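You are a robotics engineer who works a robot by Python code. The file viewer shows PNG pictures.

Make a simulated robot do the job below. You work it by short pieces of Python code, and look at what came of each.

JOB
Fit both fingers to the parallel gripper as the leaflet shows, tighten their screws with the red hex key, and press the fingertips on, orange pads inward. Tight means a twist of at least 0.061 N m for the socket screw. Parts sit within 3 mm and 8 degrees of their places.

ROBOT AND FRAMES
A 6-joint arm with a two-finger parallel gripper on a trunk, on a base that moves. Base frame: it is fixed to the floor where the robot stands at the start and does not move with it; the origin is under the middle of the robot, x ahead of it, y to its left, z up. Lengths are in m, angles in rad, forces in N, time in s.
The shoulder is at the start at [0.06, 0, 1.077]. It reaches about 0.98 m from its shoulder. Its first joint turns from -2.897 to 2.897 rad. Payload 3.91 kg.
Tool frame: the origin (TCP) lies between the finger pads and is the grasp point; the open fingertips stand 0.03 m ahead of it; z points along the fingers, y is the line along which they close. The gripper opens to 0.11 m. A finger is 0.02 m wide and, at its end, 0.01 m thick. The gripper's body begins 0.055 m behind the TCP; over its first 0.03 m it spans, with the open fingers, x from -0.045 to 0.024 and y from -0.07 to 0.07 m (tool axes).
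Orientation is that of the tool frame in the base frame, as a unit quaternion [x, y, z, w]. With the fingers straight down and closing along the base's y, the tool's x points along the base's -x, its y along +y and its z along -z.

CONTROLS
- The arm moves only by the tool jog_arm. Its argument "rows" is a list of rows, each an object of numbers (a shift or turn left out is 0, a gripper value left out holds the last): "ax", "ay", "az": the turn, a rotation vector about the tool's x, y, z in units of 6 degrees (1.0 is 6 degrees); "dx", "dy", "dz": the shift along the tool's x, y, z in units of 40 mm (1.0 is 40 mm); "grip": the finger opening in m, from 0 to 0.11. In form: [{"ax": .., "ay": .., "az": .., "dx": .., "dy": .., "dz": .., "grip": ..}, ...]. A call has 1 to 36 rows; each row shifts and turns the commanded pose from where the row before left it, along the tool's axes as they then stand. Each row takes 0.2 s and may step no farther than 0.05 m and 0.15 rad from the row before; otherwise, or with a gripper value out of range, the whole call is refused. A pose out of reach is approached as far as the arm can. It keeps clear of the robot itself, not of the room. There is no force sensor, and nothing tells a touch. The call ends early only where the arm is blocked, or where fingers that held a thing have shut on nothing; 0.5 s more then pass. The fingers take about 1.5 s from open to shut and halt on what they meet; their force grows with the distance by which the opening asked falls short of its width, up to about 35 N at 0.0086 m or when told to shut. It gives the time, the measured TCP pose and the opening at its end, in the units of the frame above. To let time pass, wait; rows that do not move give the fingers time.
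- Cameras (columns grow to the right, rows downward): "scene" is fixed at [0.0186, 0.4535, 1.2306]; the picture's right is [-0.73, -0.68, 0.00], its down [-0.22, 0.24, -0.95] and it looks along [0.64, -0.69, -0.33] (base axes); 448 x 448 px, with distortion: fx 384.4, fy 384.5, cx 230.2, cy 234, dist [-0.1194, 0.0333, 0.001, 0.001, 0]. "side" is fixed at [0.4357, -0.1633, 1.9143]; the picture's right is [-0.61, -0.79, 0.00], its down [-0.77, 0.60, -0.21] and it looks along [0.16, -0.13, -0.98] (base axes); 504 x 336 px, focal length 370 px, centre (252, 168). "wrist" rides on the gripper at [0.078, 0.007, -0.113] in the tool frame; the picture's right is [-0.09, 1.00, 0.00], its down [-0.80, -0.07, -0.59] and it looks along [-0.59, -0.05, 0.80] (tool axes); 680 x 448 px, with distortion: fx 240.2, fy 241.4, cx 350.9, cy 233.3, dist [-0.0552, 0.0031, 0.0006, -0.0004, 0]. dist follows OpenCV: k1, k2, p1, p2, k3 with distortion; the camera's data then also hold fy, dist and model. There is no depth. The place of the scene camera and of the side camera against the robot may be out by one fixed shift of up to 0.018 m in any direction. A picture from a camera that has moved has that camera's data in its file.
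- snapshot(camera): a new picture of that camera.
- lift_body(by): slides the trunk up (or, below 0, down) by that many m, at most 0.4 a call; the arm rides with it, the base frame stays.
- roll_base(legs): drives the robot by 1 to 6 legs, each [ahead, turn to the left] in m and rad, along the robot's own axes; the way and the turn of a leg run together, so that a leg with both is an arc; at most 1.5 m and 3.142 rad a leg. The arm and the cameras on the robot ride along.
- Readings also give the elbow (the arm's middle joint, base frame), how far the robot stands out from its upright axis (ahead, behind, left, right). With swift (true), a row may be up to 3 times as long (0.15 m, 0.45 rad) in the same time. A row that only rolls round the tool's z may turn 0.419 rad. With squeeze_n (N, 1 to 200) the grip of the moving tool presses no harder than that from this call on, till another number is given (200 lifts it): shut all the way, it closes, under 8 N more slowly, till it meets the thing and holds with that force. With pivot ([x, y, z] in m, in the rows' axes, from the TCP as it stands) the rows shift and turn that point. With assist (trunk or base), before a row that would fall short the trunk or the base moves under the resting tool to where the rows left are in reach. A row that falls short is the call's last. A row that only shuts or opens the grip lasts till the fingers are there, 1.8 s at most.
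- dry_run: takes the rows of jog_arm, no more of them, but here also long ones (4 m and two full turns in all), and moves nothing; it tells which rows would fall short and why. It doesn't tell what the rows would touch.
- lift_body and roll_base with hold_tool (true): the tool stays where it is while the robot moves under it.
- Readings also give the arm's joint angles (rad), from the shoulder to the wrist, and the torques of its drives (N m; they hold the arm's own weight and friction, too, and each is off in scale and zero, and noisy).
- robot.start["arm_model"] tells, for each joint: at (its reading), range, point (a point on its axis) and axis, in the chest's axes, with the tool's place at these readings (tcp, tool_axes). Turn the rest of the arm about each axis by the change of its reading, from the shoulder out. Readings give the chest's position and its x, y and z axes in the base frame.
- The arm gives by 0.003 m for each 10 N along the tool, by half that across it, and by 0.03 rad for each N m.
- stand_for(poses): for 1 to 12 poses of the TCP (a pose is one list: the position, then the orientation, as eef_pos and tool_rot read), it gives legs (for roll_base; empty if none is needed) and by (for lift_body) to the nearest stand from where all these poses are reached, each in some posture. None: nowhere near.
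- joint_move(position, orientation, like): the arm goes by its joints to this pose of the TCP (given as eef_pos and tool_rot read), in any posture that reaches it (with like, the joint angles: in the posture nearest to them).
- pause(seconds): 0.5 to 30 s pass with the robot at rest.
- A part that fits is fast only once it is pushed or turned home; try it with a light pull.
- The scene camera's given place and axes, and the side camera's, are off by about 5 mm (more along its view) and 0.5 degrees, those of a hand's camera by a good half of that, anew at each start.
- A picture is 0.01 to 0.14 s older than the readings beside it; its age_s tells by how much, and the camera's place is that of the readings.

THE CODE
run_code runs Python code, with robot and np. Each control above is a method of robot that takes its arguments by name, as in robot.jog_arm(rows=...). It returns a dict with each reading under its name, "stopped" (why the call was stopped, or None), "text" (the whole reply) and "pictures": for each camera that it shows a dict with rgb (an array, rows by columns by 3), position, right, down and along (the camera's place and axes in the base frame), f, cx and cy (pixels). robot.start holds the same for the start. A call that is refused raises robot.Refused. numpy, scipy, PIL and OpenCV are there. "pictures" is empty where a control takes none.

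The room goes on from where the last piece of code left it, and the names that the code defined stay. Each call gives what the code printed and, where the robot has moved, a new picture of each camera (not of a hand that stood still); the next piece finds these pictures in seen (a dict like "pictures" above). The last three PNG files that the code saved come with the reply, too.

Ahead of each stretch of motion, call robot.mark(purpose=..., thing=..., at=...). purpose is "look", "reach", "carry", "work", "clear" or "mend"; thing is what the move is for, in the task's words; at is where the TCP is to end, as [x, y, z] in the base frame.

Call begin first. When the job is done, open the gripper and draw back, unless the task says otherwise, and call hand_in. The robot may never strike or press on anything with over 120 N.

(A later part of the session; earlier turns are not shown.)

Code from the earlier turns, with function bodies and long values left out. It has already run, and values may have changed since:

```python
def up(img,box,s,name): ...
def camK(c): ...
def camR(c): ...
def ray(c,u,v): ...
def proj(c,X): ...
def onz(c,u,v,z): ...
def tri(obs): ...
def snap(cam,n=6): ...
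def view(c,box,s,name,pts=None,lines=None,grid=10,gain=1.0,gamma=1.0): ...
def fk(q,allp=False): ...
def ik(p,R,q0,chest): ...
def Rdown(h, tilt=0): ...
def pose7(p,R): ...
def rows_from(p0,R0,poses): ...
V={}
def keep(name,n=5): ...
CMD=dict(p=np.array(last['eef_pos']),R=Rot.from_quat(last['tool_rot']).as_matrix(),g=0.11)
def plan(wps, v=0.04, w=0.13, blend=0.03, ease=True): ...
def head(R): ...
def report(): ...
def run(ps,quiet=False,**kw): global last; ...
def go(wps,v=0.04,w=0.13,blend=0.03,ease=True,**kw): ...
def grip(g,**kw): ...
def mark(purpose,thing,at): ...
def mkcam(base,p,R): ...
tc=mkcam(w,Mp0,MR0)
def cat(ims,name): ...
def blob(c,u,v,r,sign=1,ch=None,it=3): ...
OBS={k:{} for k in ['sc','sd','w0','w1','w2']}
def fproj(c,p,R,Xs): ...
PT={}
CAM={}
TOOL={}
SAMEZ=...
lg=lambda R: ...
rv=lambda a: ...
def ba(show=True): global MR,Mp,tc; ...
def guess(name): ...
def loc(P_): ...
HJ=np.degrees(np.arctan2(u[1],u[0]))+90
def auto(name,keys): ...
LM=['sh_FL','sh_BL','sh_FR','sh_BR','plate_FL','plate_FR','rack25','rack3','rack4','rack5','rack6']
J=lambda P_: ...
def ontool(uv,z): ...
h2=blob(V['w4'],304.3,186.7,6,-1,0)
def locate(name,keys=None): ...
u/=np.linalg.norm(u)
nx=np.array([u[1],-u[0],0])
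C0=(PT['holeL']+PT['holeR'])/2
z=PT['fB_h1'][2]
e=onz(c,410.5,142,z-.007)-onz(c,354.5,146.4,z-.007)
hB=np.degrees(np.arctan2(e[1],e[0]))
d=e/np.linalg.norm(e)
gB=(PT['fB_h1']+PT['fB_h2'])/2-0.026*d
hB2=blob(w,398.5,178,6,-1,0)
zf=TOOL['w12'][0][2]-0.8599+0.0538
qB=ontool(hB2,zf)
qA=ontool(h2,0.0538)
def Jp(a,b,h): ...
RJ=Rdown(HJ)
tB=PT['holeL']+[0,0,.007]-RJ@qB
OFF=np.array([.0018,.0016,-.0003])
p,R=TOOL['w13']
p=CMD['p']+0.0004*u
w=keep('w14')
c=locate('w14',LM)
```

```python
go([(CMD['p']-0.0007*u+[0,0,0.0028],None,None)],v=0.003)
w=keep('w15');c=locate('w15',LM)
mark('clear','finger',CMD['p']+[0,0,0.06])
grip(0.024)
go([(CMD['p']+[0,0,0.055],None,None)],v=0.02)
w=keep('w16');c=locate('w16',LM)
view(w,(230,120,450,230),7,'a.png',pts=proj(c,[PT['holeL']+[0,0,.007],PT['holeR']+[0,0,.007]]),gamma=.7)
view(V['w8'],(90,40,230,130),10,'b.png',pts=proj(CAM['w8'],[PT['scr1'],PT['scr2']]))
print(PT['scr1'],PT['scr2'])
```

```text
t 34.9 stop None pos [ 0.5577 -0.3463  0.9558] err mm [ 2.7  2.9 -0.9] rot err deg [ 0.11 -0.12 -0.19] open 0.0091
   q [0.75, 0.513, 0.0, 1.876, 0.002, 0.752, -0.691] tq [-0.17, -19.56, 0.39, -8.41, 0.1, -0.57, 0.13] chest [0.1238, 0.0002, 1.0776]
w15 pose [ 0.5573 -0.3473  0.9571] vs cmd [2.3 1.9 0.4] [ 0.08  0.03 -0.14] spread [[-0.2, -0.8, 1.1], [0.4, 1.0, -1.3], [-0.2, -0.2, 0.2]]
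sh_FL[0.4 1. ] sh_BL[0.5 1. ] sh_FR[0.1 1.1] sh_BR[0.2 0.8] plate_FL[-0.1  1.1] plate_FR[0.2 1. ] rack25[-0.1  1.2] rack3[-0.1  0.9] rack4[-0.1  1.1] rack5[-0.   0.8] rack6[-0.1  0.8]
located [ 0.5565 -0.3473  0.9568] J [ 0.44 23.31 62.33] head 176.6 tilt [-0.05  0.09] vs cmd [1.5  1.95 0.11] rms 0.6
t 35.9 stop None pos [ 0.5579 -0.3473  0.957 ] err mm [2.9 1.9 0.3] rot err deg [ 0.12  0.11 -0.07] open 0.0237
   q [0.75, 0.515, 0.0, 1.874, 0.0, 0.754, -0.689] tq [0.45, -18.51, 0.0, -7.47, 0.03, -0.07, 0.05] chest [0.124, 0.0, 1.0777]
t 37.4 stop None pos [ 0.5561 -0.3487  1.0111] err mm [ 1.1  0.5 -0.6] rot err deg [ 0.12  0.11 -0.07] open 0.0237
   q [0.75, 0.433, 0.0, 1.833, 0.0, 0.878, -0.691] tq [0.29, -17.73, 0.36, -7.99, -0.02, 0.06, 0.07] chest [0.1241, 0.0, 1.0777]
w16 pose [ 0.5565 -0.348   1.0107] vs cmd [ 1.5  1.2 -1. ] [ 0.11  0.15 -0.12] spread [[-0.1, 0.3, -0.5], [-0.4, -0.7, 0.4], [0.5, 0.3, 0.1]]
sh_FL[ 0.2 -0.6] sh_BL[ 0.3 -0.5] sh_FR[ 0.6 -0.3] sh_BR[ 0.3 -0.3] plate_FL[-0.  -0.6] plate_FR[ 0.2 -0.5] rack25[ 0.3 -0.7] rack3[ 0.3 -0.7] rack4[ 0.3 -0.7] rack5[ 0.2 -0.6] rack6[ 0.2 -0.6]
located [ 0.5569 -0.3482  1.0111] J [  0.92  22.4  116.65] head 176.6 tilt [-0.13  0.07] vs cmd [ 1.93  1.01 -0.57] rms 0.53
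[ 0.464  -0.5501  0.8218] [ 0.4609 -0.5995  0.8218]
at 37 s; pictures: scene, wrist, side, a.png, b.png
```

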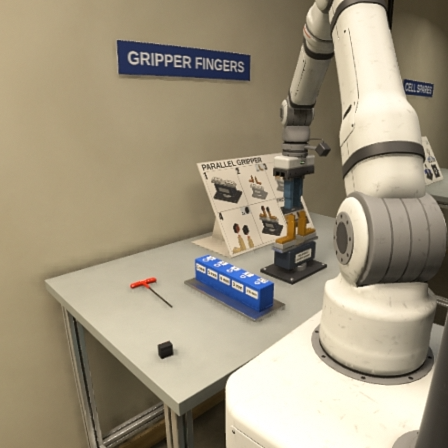

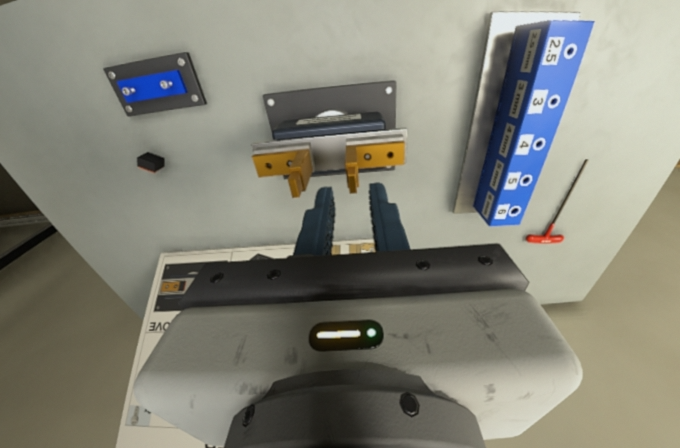

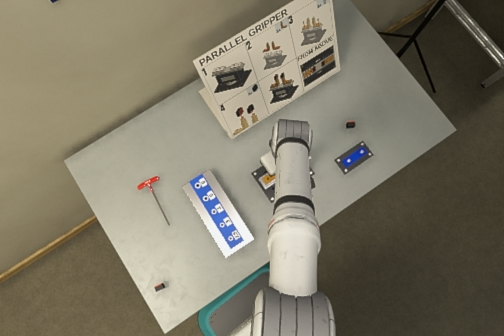

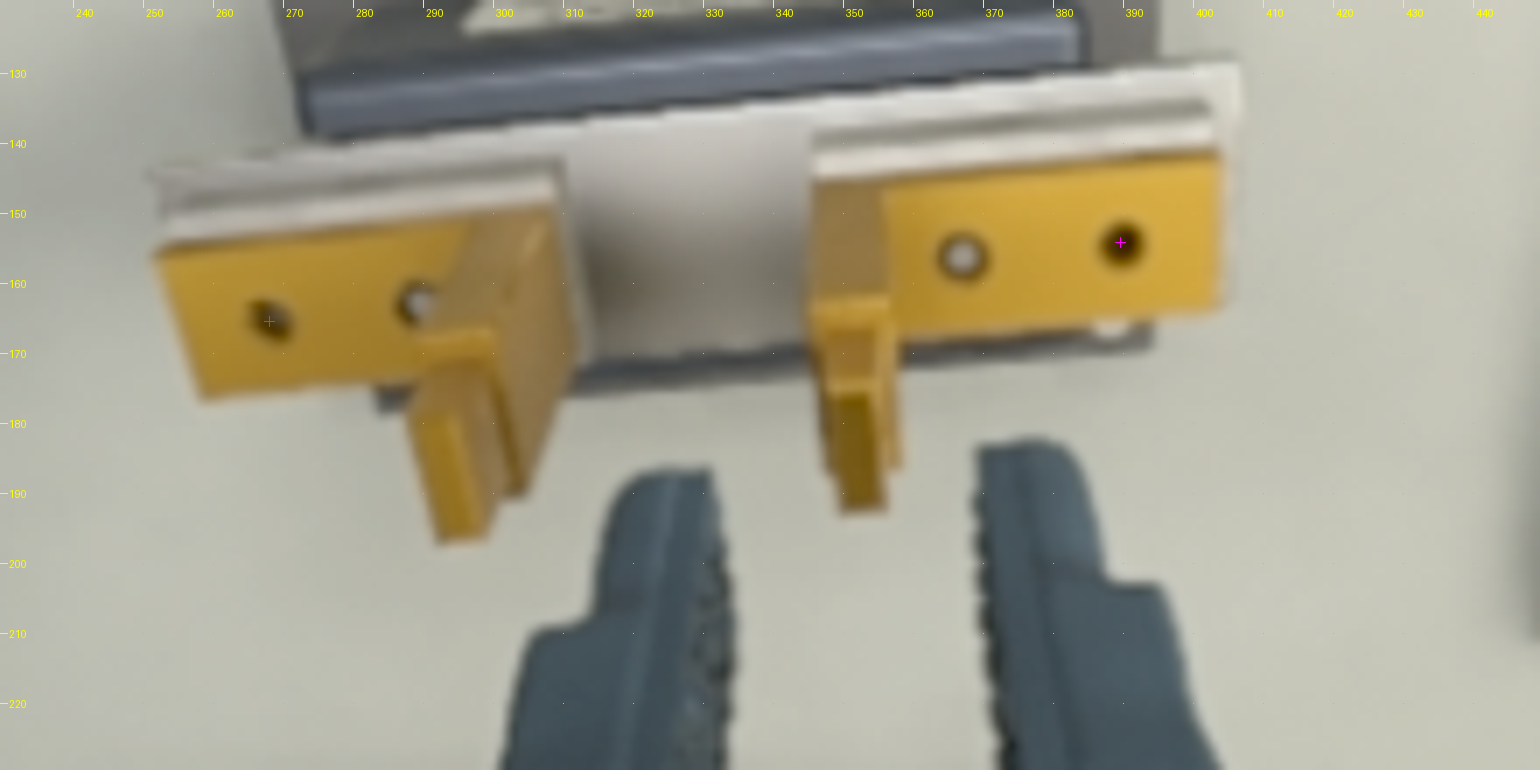

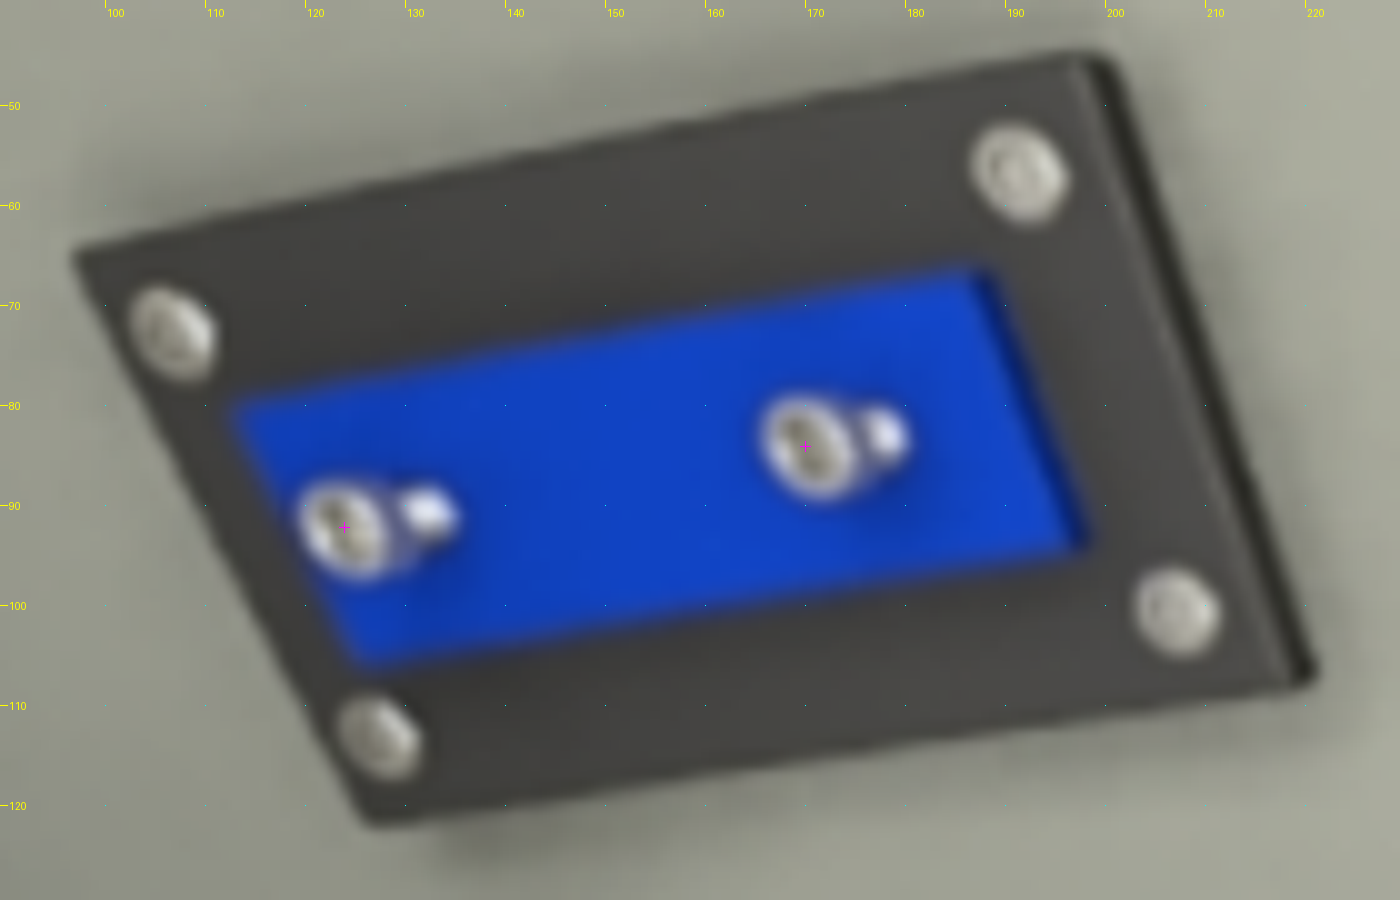

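```python
OFF=np.array([.0018,.0013,-.0008])
s1=PT['scr1'].copy()
mark('reach','screw',s1+[0,0,.025])
go([((0.50,-0.46,1.0),None,None),(s1-OFF+[0,0,0.09],RJ,None),(s1-OFF+[0,0,0.040],None,None)],v=0.035)
w=keep('w17');c=locate('w17',['sh_FL','sh_FR','sh_BR','plate_FR'])
view(w,(240,140,420,240),8,'a.png',pts=proj(c,[PT['scr1'],PT['scr2']]),gamma=.8)
```

```text
t 40.1 stop None pos [ 0.4641 -0.5507  0.8605] err mm [ 1.9  0.7 -2.1] rot err deg [0.12 0.11 0.03] open 0.0237
   q [1.1, 0.874, 0.0, 1.492, -0.002, 0.778, -1.038] tq [-0.16, -25.24, 0.27, -7.06, -0.03, -0.1, 0.06] chest [0.124, 0.0, 1.0777]
w17 pose [ 0.464  -0.55    0.8612] vs cmd [ 1.8  1.5 -1.4] [ 0.16  0.2  -0.04] spread [[0.6, 0.5, 0.3], [0.1, -0.7, -0.7], [-0.7, 0.3, 0.4]]
sh_FL[-0.1 -0.4] sh_FR[-0.9 -0.4] sh_BR[-1.  -0.3] plate_FR[-0.  -0.7]
located [ 0.4645 -0.5497  0.8608] J [ -79.69 -184.11  -33.63] head 176.59 tilt [-0.18  0.2 ] vs cmd [ 2.36  1.72 -1.77] rms 0.94
at 40 s; pictures: scene, wrist, side, a.png
```

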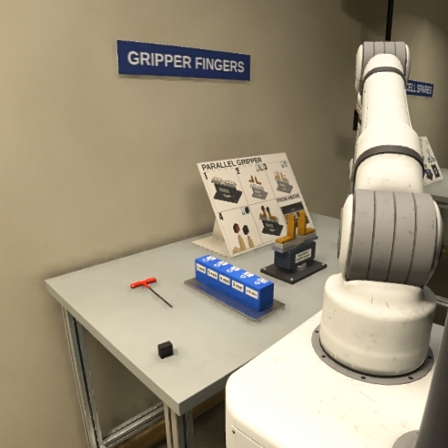

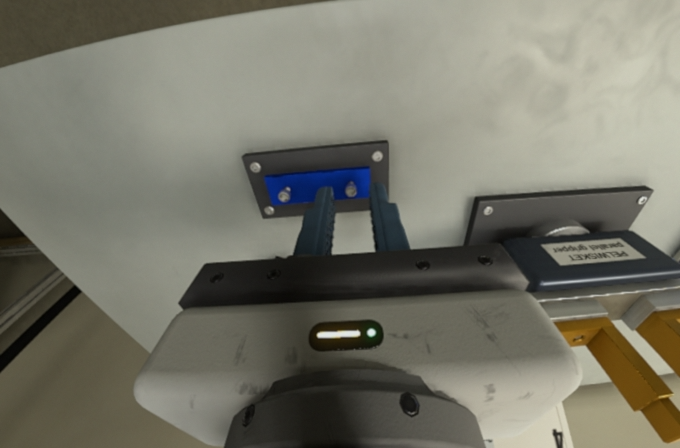

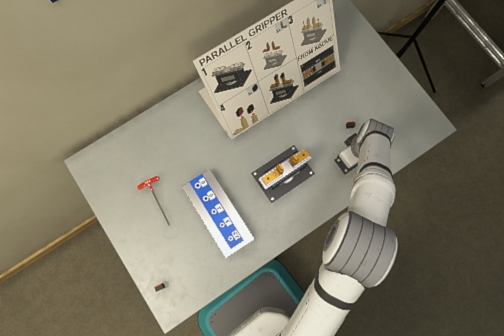

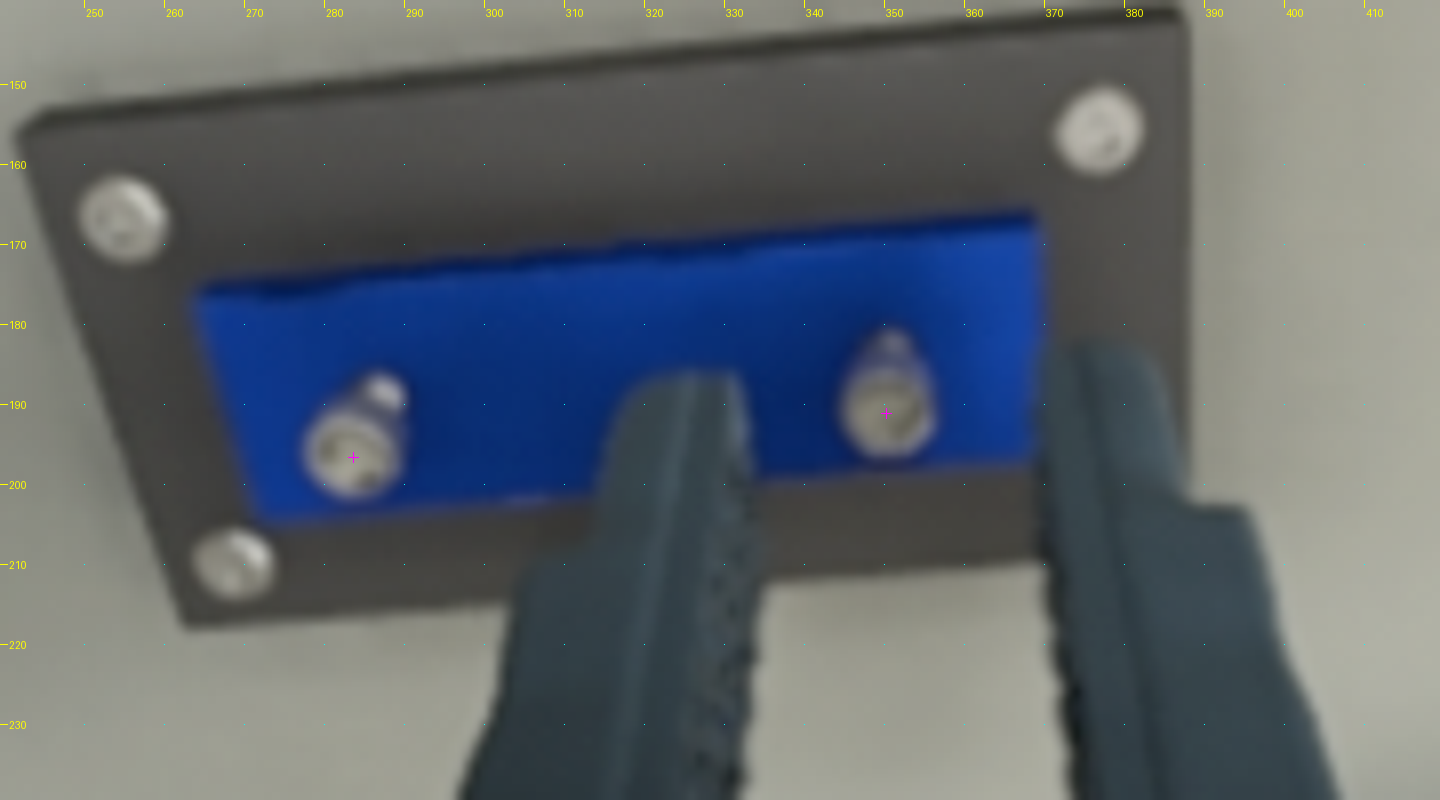

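```python
OBS['w17'].update(scr1=(350.6,191.1),scr2=(283.4,196.4));auto('w17',['plate_FL'])
OBS['w8'].update(scr1=(170.4,84.3),scr2=(124,92.4))
for k in('w14','w15'): OBS[k]={}
ba(['scr1','scr2','holeL','holeR','rack4'])
def setJ():
    global u,nx,C0
    u=PT['holeL']-PT['holeR'];u[2]=0;u/=np.linalg.norm(u);nx=np.array([u[1],-u[0],0]);C0=(PT['holeL']+PT['holeR'])/2
setJ()
print('blue top',tri([(CAM['w17'],263.3,177),(CAM['w8'],112.3,80.2)]),tri([(CAM['w17'],369.5,167.8),(CAM['w8'],186.2,66.3)]))
OFF=TOOL['w17'][0]-CMD['p'];print(OFF)
g1=PT['scr1']+[0,0,0.0245]
go([(g1-OFF,None,0.02)],v=0.008)
grip(0.0,squeeze_n=15)
w=keep('w18');c=locate('w18',['sh_FL','sh_FR','sh_BR','plate_FR'])
view(w,(240,140,420,240),8,'a.png',pts=proj(c,[PT['scr1'],PT['scr2']]),gamma=.7)
```

```text
plate_FL[ 0.2 -0.4]
cost 168.8 dof 388 mount mm [-0.5  2.5 -6.3] +- [0.2 0.3 0.5] deg [-0.04  0.13  0.03] +- [0.07 0.04 0.05] Mp [ 0.0798  0.0065 -0.1192]
   w5 [('keytip', array([ 0.6, -0.7]))]
scr1 [ 0.4638 -0.5502  0.8216] [0.4 0.4 0.7]
scr2 [ 0.4606 -0.6     0.8215] [0.4 0.4 0.7]
holeL [ 0.5579 -0.3107  0.8943] [0.4 0.3 0.8]
holeR [ 0.551  -0.4304  0.8942] [0.5 0.5 0.8]
rack4 [ 0.581  -0.1379  0.8635] [0.4 0.4 0.5]
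blue top (array([ 0.4477, -0.6145,  0.8104]), [array([-0.1,  0.2]), array([ 0.1, -0.1])]) (array([ 0.4526, -0.5343,  0.8105]), [array([ 0. , -0.1]), array([-0. ,  0.1])])
[ 0.0021  0.0016 -0.0017]
t 41.2 stop None pos [ 0.4628 -0.5513  0.848 ] err mm [1.1 0.5 0.2] rot err deg [0.12 0.11 0.03] open 0.0208
   q [1.1, 0.899, 0.0, 1.487, -0.002, 0.757, -1.04] tq [0.1, -24.88, 0.36, -7.61, -0.02, -0.02, 0.09] chest [0.1241, 0.0, 1.0777]
t 42.5 stop None pos [ 0.463  -0.5515  0.8482] err mm [1.3 0.3 0.4] rot err deg [0.12 0.11 0.03] open 0.0071
   q [1.1, 0.899, 0.0, 1.485, -0.002, 0.759, -1.038] tq [0.13, -24.35, 0.03, -7.31, 0.02, 0.0, 0.05] chest [0.124, 0.0, 1.0777]
w18 pose [ 0.4636 -0.5512  0.848 ] vs cmd [1.9 0.6 0.2] [0.13 0.17 0.01] spread [[0.4, 0.3, -0.2], [-0.6, -0.3, 0.2], [0.2, -0.0, -0.0]]
sh_FL[0.3 0.2] sh_FR[-0.8  0.5] sh_BR[-0.4  0.5] plate_FR[ 0.6 -0.1]
located [ 0.4638 -0.5512  0.8471] J [ -80.18 -185.55  -47.12] head 176.61 tilt [-0.15  0.16] vs cmd [ 2.07  0.56 -0.67] rms 0.98
at 43 s; pictures: scene, wrist, side, a.png
```

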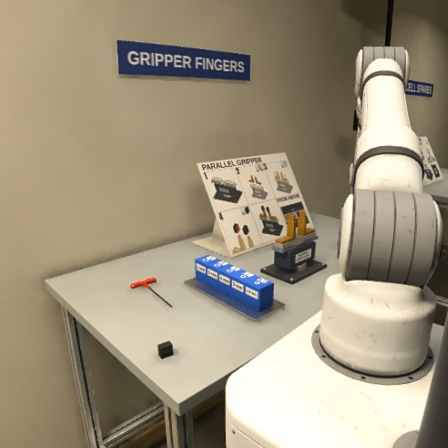

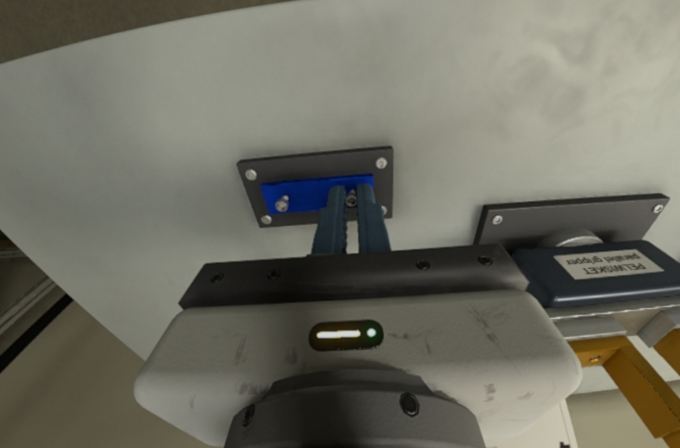

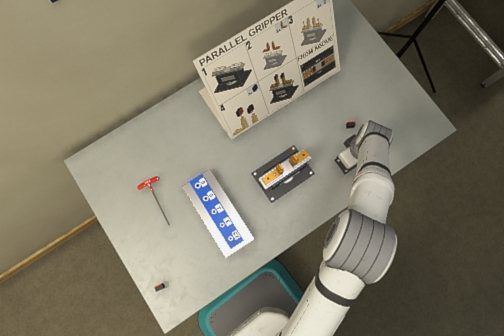

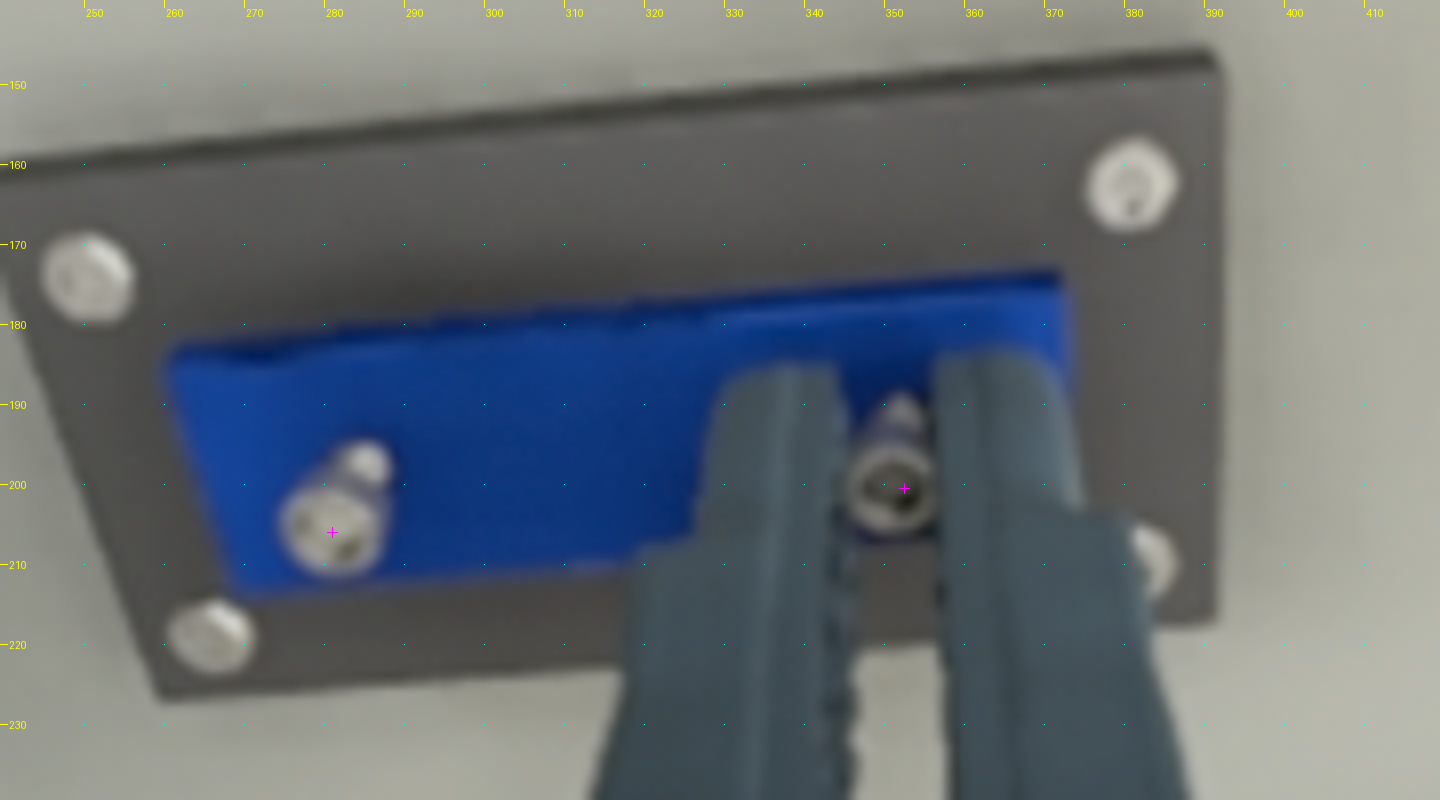

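```python
tS=Jp(0,-59.9,50)
mark('carry','screw',tS)
OFF=np.array([.0015,.0010,-.0008])
p=CMD['p']+[0,0.001,0]
go([(p+[0,0,0.002],None,None),(p+[0,0,0.014],None,None)],v=0.006,quiet=True)
go([(p+[0.005,0.005,0.10],None,None),(tS-OFF+[-0.01,-0.015,0.04],None,None),(tS-OFF+[0,0,0.025],None,None),(tS-OFF+[0,0,0.010],None,None)],v=0.03)
w=keep('w19');c=locate('w19',LM)
view(w,(310,150,410,230),12,'a.png',pts=proj(c,[PT['holeR']+[0,0,.007]]),gamma=.7)
s=snap('scene');view(s,(275,195,335,255),14,'b.png')
```

```text
t 46.3 stop None pos [ 0.5527 -0.4288  0.9556] err mm [3.2 2.6 0.5] rot err deg [0.12 0.11 0.03] open 0.007
   q [0.862, 0.627, 0.0, 1.674, -0.002, 0.843, -0.801] tq [-0.13, -20.93, 0.14, -7.66, 0.09, -0.06, 0.04] chest [0.1241, 0.0, 1.0777]
w19 pose [ 0.5522 -0.4294  0.9551] vs cmd [2.7 2.  0. ] [ 0.11  0.19 -0.04] spread [[0.0, -0.1, 0.0], [0.5, 0.6, 0.5], [-0.5, -0.5, -0.6]]
sh_FL[0.2 0.4] sh_BL[0.3 0.4] sh_FR[0.3 0.5] sh_BR[0.2 0.2] plate_FL[0.6 0.4] plate_FR[0.3 0.3] rack4[0.6 0.4] rack5[0.6 0.3] rack6[0.4 0.4]
located [ 0.5519 -0.4296  0.9547] J [  0.84 -59.11  60.47] head 176.59 tilt [-0.2   0.09] vs cmd [ 2.38  1.74 -0.33] rms 0.44
at 46 s; pictures: scene, wrist, side, a.png, b.png
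```

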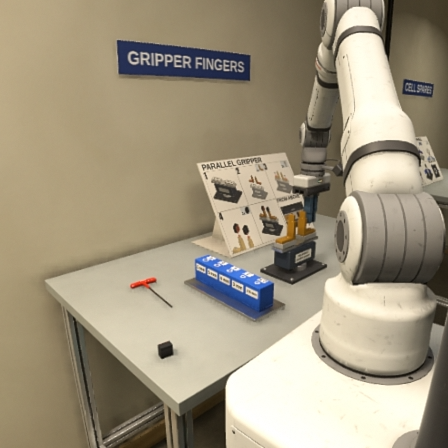

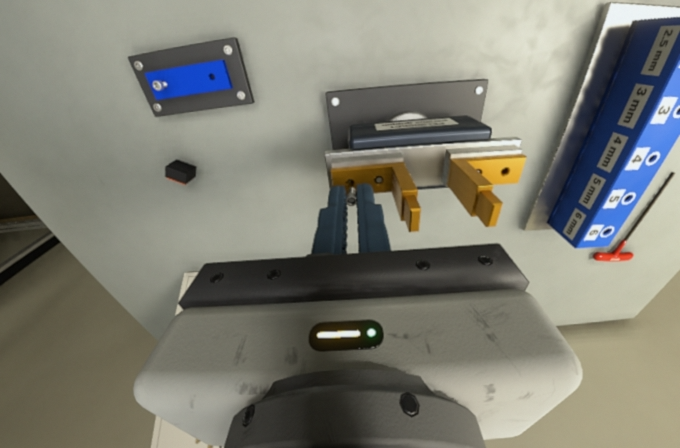

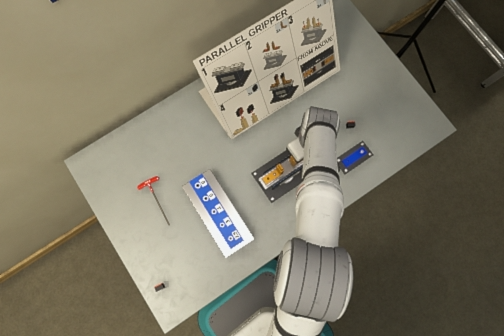

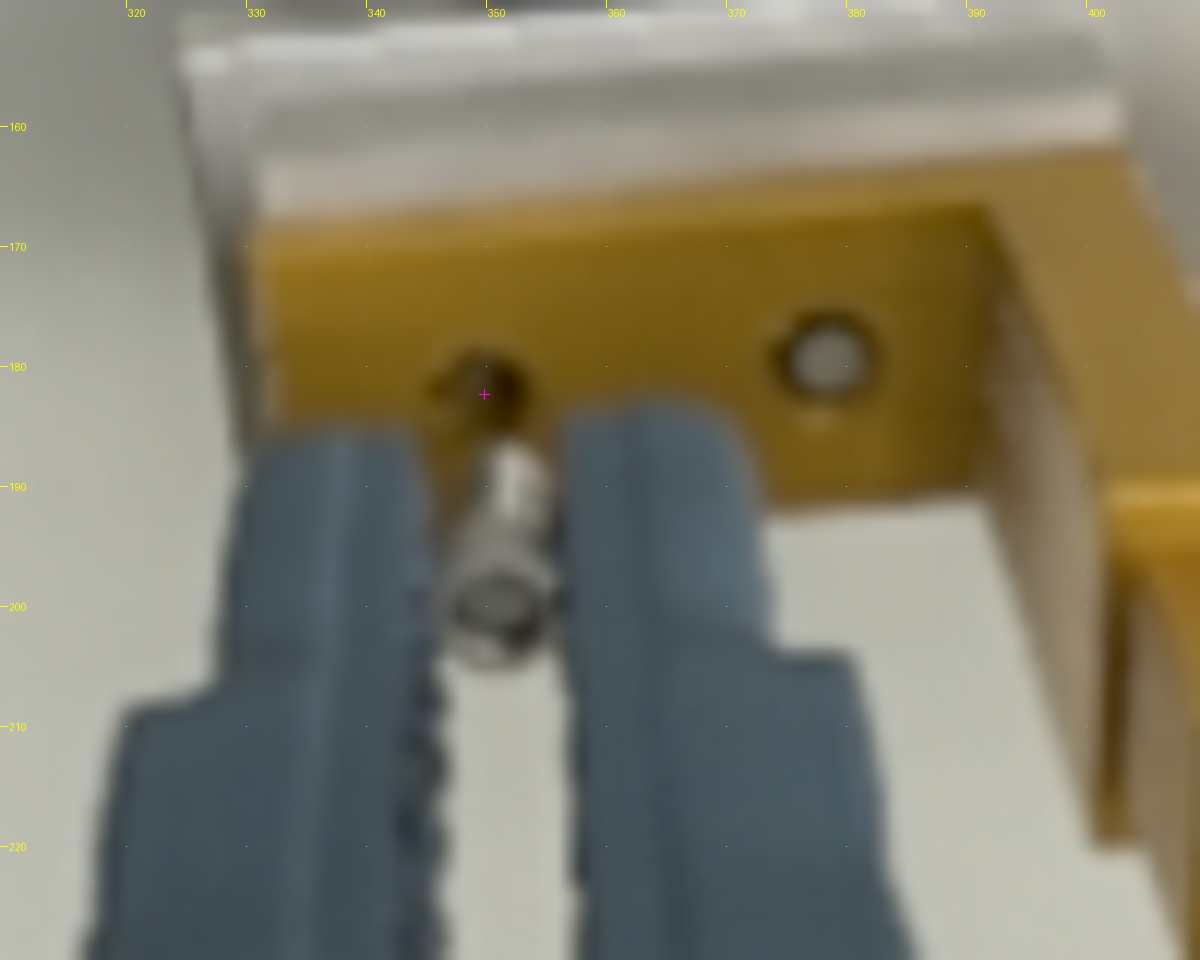

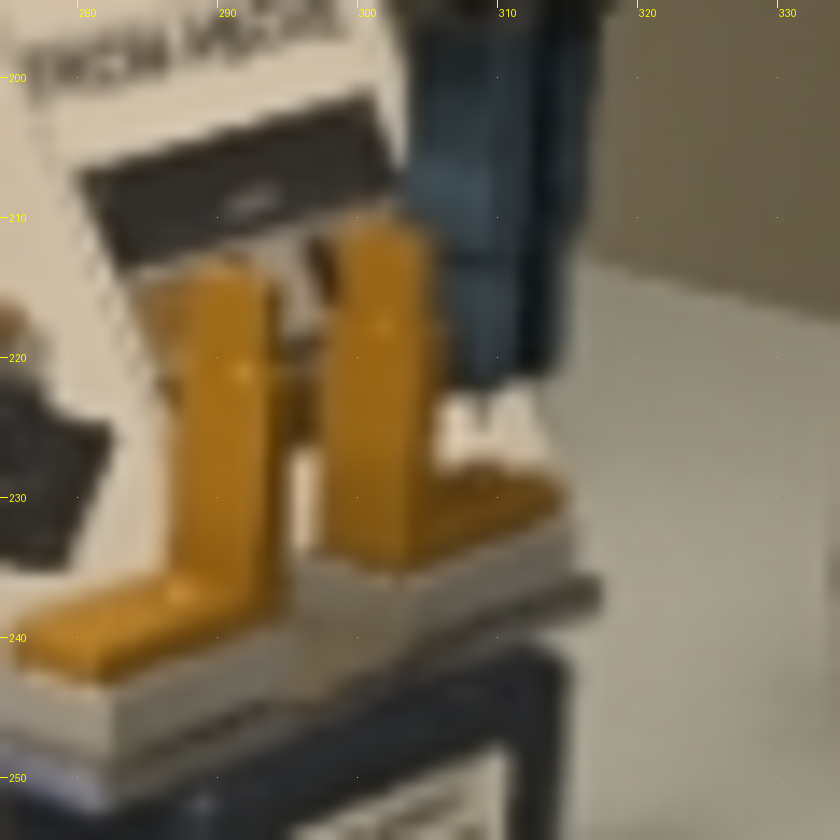

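```python
w=keep('w19',12)
print(ontool((350.9,200.2),0.0255))
p,R=TOOL['w19']
for z in(0.0405,0.0425,0.0445): q=ontool((351.9,189.3),z);print(q,J(p+R@q))
def circ(cen,r,ax=(0,0,1),n=25):
    ax=np.array(ax,float);ax/=np.linalg.norm(ax);a=np.cross(ax,[1,0,0]);a/=np.linalg.norm(a);b=np.cross(ax,a)
    return [np.array(cen)+r*(np.cos(t)*a+np.sin(t)*b) for t in np.linspace(0,2*np.pi,n)]
qh=ontool((350.9,200.2),0.0255);qt=ontool((351.9,189.3),0.0425)
L=[proj(tc,circ(qh,.00425,qt-qh)),proj(tc,circ(qt,.0025,qt-qh)),proj(c,circ(PT['holeR']+[0,0,.007],.003))]
cat([view(w,(335,172,367,212),22,'a.png',gamma=.7),view(w,(335,172,367,212),22,'a.png',gamma=.7,lines=L)],'a.png')
```

```text
[ 0.0004 -0.0002  0.0255]
[0.0011 0.0006 0.0405] [ -0.36 -58.41  19.97]
[0.0001 0.0006 0.0425] [  0.62 -58.49  17.97]
[-0.0009  0.0005  0.0445] [  1.59 -58.56  15.96]
at 46 s; pictures: a.png
```

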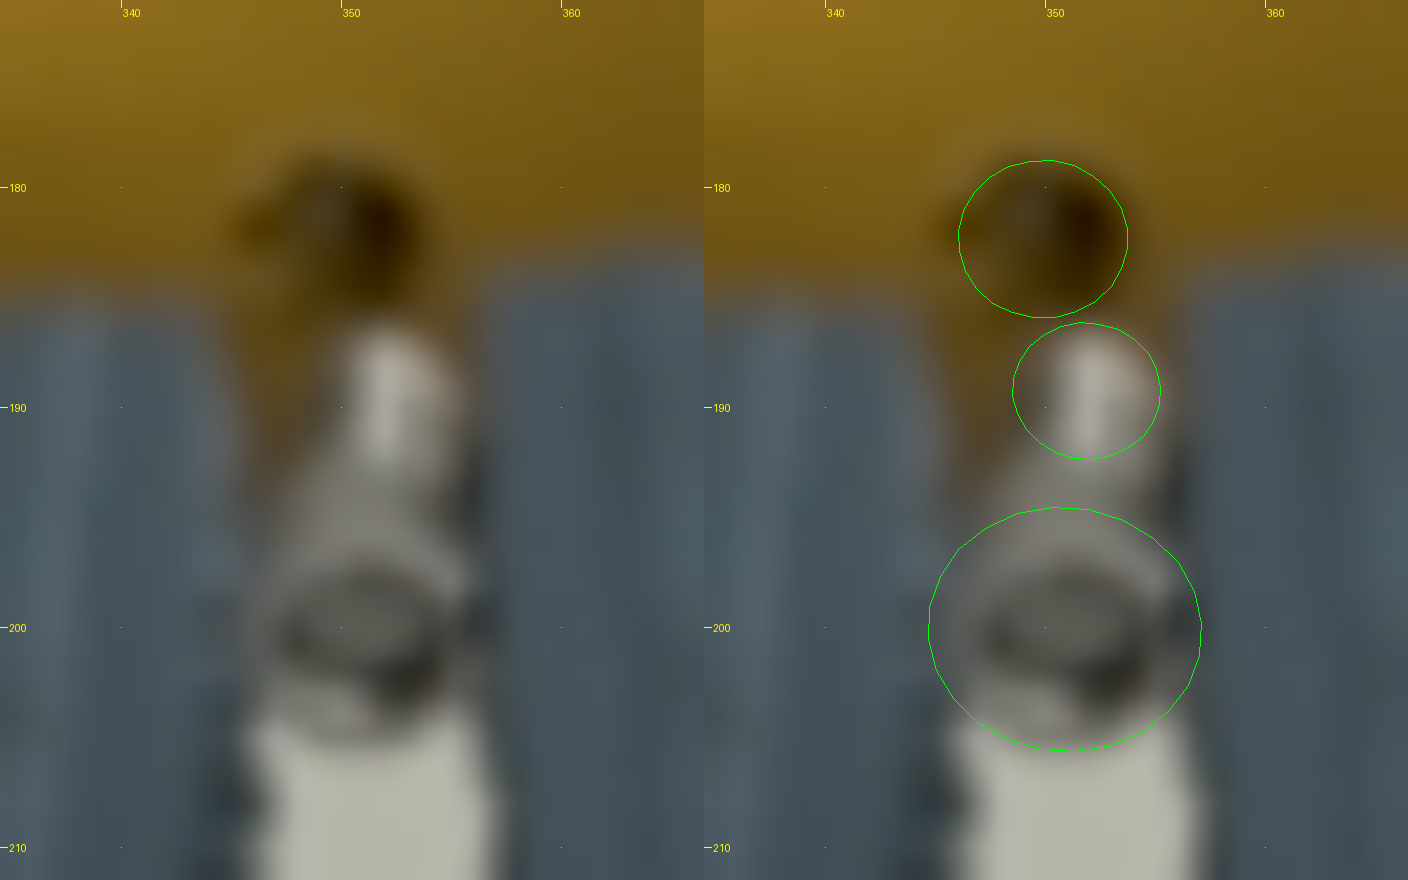

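```python
go([(CMD['p']-0.0018*u-0.0005*nx+[0,0,-0.009],None,None)],v=0.005)
w=keep('w20');c=locate('w20',LM);p,R=TOOL['w20'];print('tip',J(p+R@qt))
L=[proj(tc,circ(qh,.00425,qt-qh)),proj(tc,circ(qt,.0025,qt-qh)),proj(c,circ(PT['holeR']+[0,0,.007],.003))]
cat([view(w,(335,172,367,212),22,'a.png',gamma=.7),view(w,(335,172,367,212),22,'a.png',gamma=.7,lines=L)],'a.png')
```

```text
t 47.3 stop None pos [ 0.5506 -0.4309  0.9457] err mm [ 1.7  2.2 -0.4] rot err deg [ 0.23  0.11 -0.09] open 0.007
   q [0.866, 0.641, 0.0, 1.679, 0.0, 0.826, -0.805] tq [-0.06, -21.28, 0.23, -7.78, -0.04, -0.02, 0.08] chest [0.1241, -0.0001, 1.0777]
w20 pose [ 0.5499 -0.4312  0.9451] vs cmd [ 0.9  1.9 -0.9] [ 0.18  0.16 -0.09] spread [[-0.8, -0.7, -0.5], [0.7, 0.3, 0.6], [0.0, 0.4, -0.1]]
sh_FL[ 0.  -0.6] sh_BL[-0.1 -0.6] sh_FR[ 0.2 -0.7] sh_BR[ 0.3 -0.7] plate_FL[ 0.4 -0.4] plate_FR[ 0.  -0.4] rack4[ 0.2 -0.3] rack5[ 0.2 -0.3] rack6[ 0.  -0.2]
located [ 0.5502 -0.4313  0.9453] J [ -0.76 -60.91  51.06] head 176.59 tilt [-0.15  0.15] vs cmd [ 1.29  1.8  -0.74] rms 0.51
tip [ -0.95 -60.24   8.56]
at 47 s; pictures: scene, wrist, side, a.png
```

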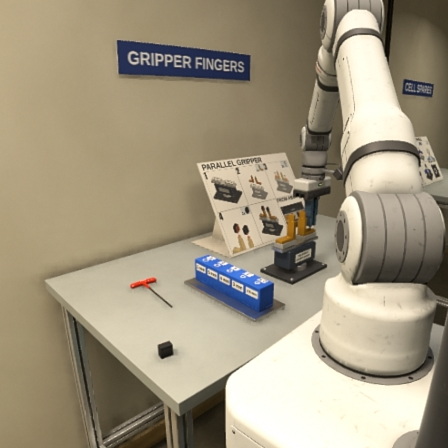

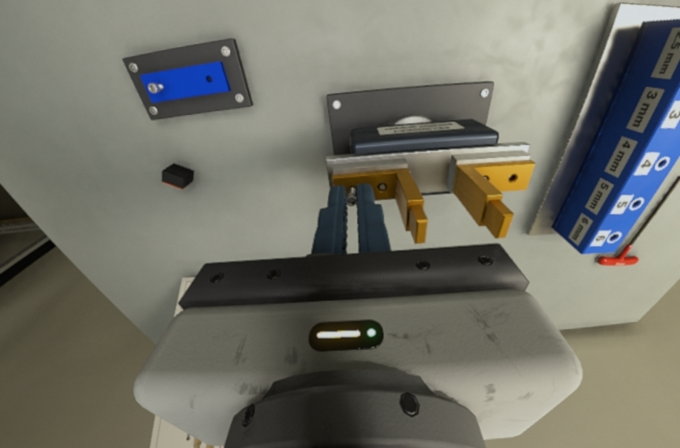

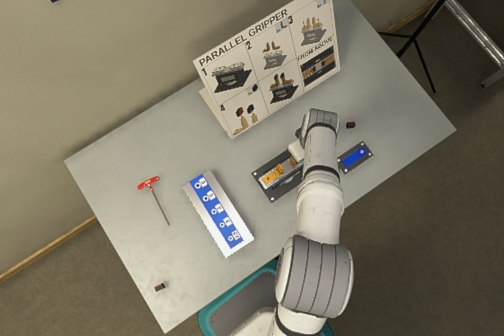

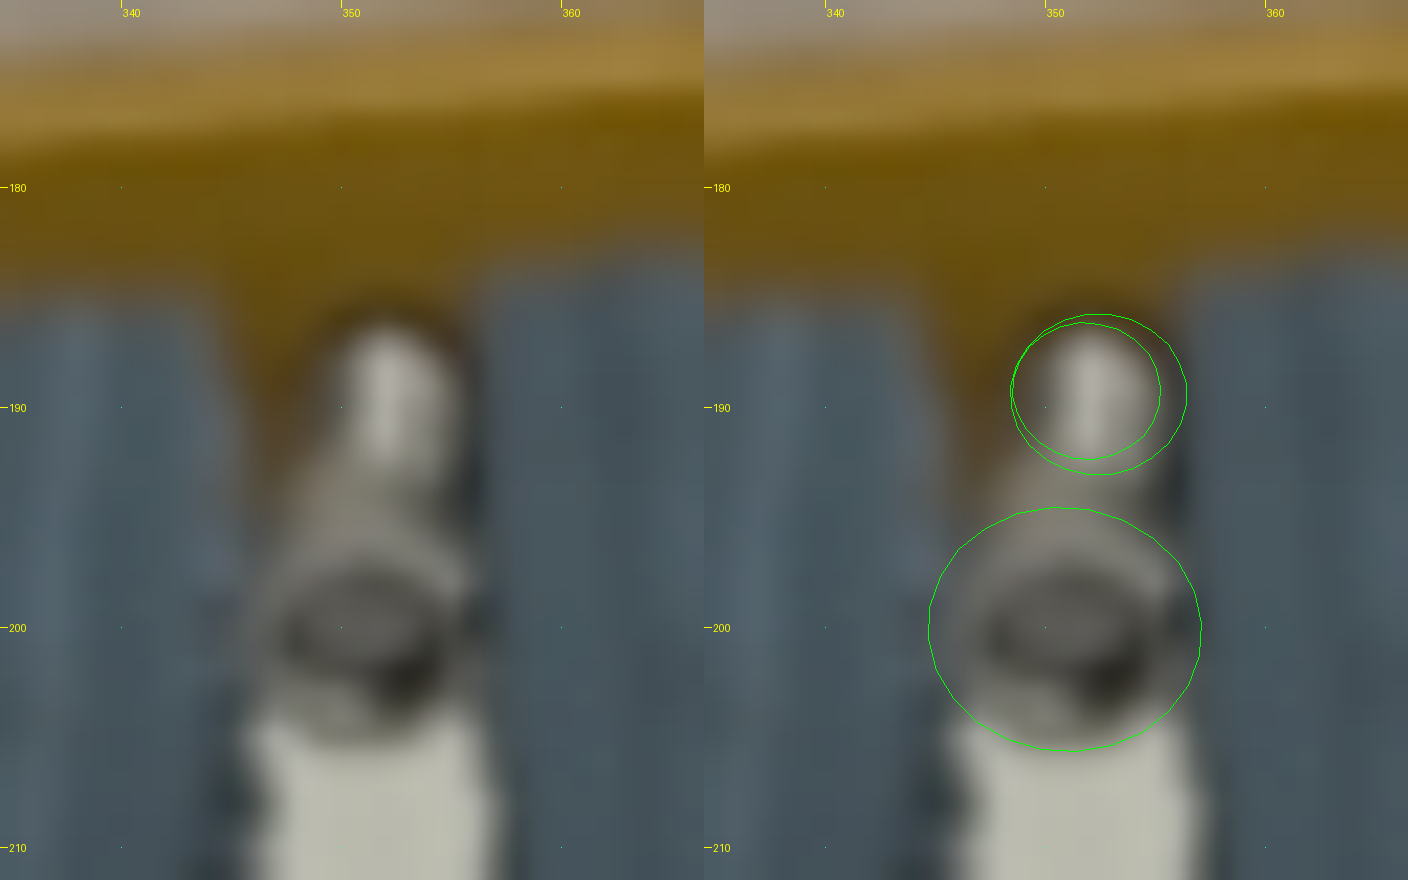

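```python
p=CMD['p']+0.0007*nx+0.0003*u
go([(p+[0,0,-0.001],None,None),(p+0.0002*u+[0,0,-0.004],None,None),(p+0.0006*u+[0,0,-0.0095],None,None)],v=0.002)
def chk(name,hole):
    global w,c
    w=keep(name);c=locate(name,LM);p,R=TOOL[name];print('tip',J(p+R@qt),'head',J(p+R@qh))
    L=[proj(tc,circ(qh,.00425,qt-qh)),proj(tc,circ(qt,.0025,qt-qh)),proj(c,circ(PT[hole]+[0,0,.007],.003))]
    cat([view(w,(335,172,367,212),18,'a.png',gamma=.7),view(w,(335,172,367,212),18,'a.png',gamma=.7,lines=L)],'a.png')
chk('w21','holeR')
```

```text
t 48.9 stop None pos [ 0.5516 -0.43    0.9369] err mm [1.9 2.3 0.3] rot err deg [ 0.23  0.11 -0.2 ] open 0.007
   q [0.866, 0.656, 0.0, 1.681, 0.003, 0.812, -0.806] tq [0.94, -22.44, 0.24, -8.21, -0.42, -0.35, 0.06] chest [0.1241, 0.0001, 1.0777]
w21 pose [ 0.5511 -0.4306  0.9364] vs cmd [ 1.4  1.7 -0.2] [ 0.35  0.16 -0.09] spread [[0.4, -0.7, -0.1], [0.5, 0.6, 0.5], [-0.9, 0.1, -0.4]]
sh_FL[-0.3  0. ] sh_BL[-0.5  0. ] sh_FR[-0.6  0.2] sh_BR[-0.3 -0.1] plate_FL[0.3 0.1] plate_FR[-0.1  0.2] rack4[0.1 0.3] rack5[0.2 0.1] rack6[0.  0.2]
located [ 0.5511 -0.4305  0.936 ] J [  0.05 -60.08  41.77] head 176.56 tilt [-0.14  0.37] vs cmd [ 1.4   1.73 -0.53] rms 0.51
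tip [ -0.13 -59.25  -0.72] head [ -0.41 -60.11  16.27]
at 49 s; pictures: scene, wrist, side, a.png
```

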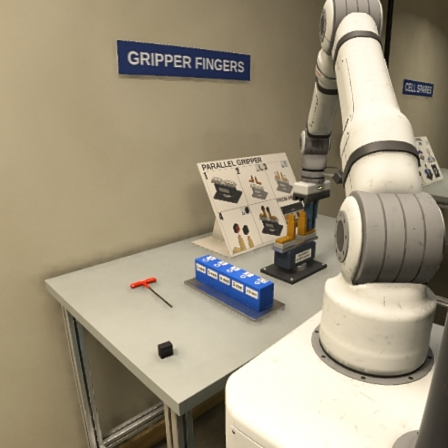

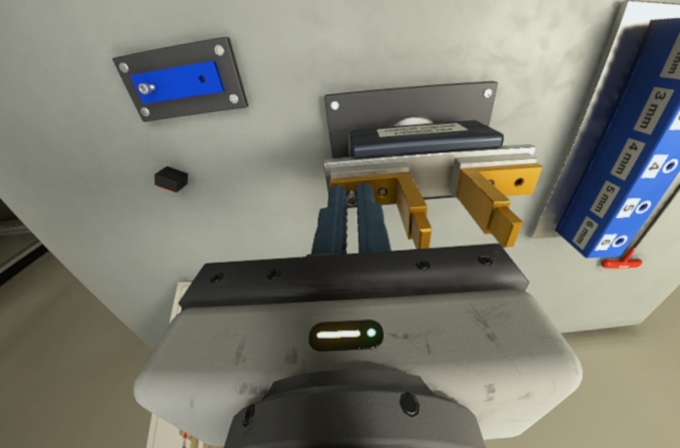

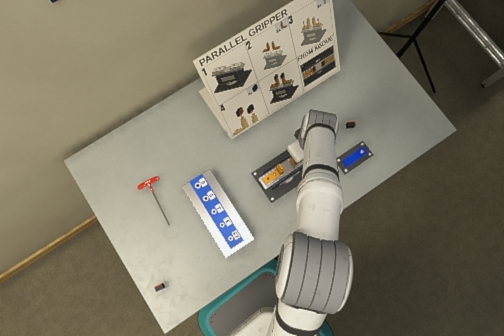

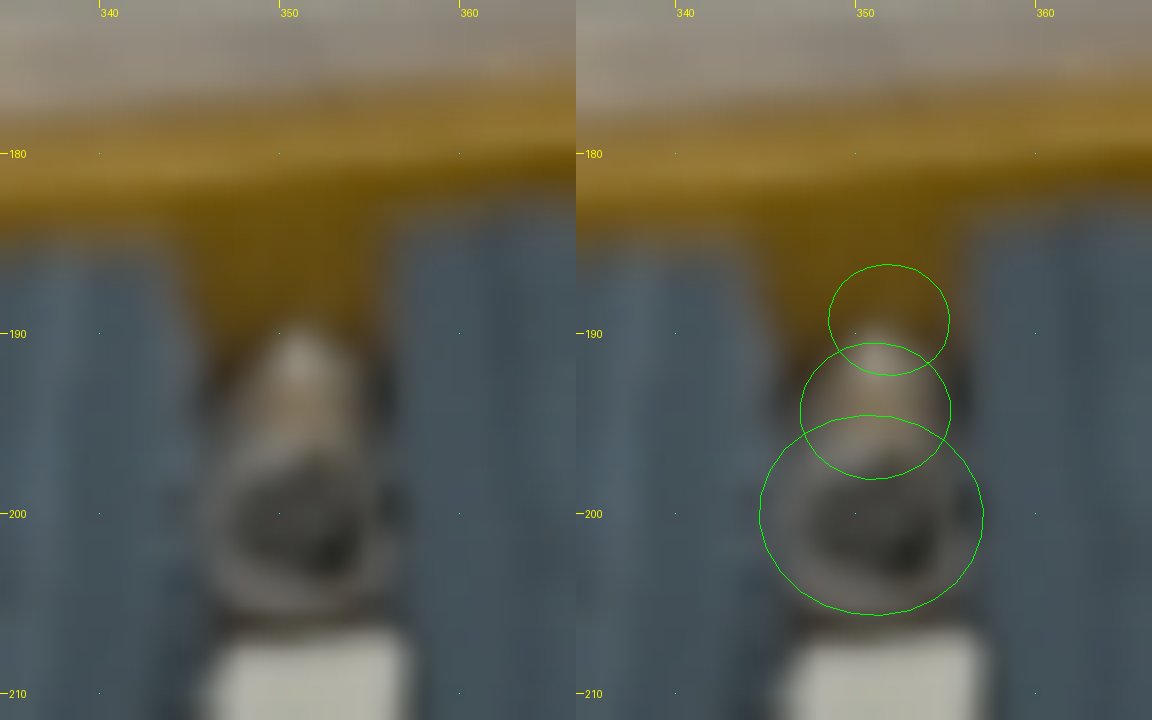

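```python
go([(CMD['p']+[0,0,-0.003],None,None)],v=0.0015)
chk('w22','holeR')
```

```text
t 49.8 stop None pos [ 0.5512 -0.4301  0.9355] err mm [1.5 2.2 1.9] rot err deg [ 0.12  0.11 -0.2 ] open 0.007
   q [0.864, 0.658, 0.0, 1.681, 0.002, 0.808, -0.805] tq [-0.2, -18.8, 0.2, -7.4, -0.11, -0.78, 0.08] chest [0.1238, 0.0005, 1.0778]
w22 pose [ 0.5512 -0.4298  0.935 ] vs cmd [1.5 2.5 1.4] [ 0.21  0.2  -0.14] spread [[-0.2, 0.8, -0.4], [0.0, -0.3, 0.5], [0.1, -0.5, -0.1]]
sh_FL[ 0.4 -0.3] sh_BL[ 0.2 -0.3] sh_FR[ 0.3 -0.4] sh_BR[ 0.2 -0.5] plate_FL[0.4 0.2] plate_FR[0.3 0. ] rack4[-0.7  0.2] rack5[-0.5 -0. ] rack6[-0.6 -0.1]
located [ 0.5511 -0.4301  0.9353] J [  0.05 -59.6   41.04] head 176.58 tilt [-0.17  0.24] vs cmd [1.42 2.2  1.74] rms 0.61
tip [ -0.15 -58.87  -1.46] head [ -0.42 -59.69  15.54]
at 50 s; pictures: scene, wrist, side, a.png
```

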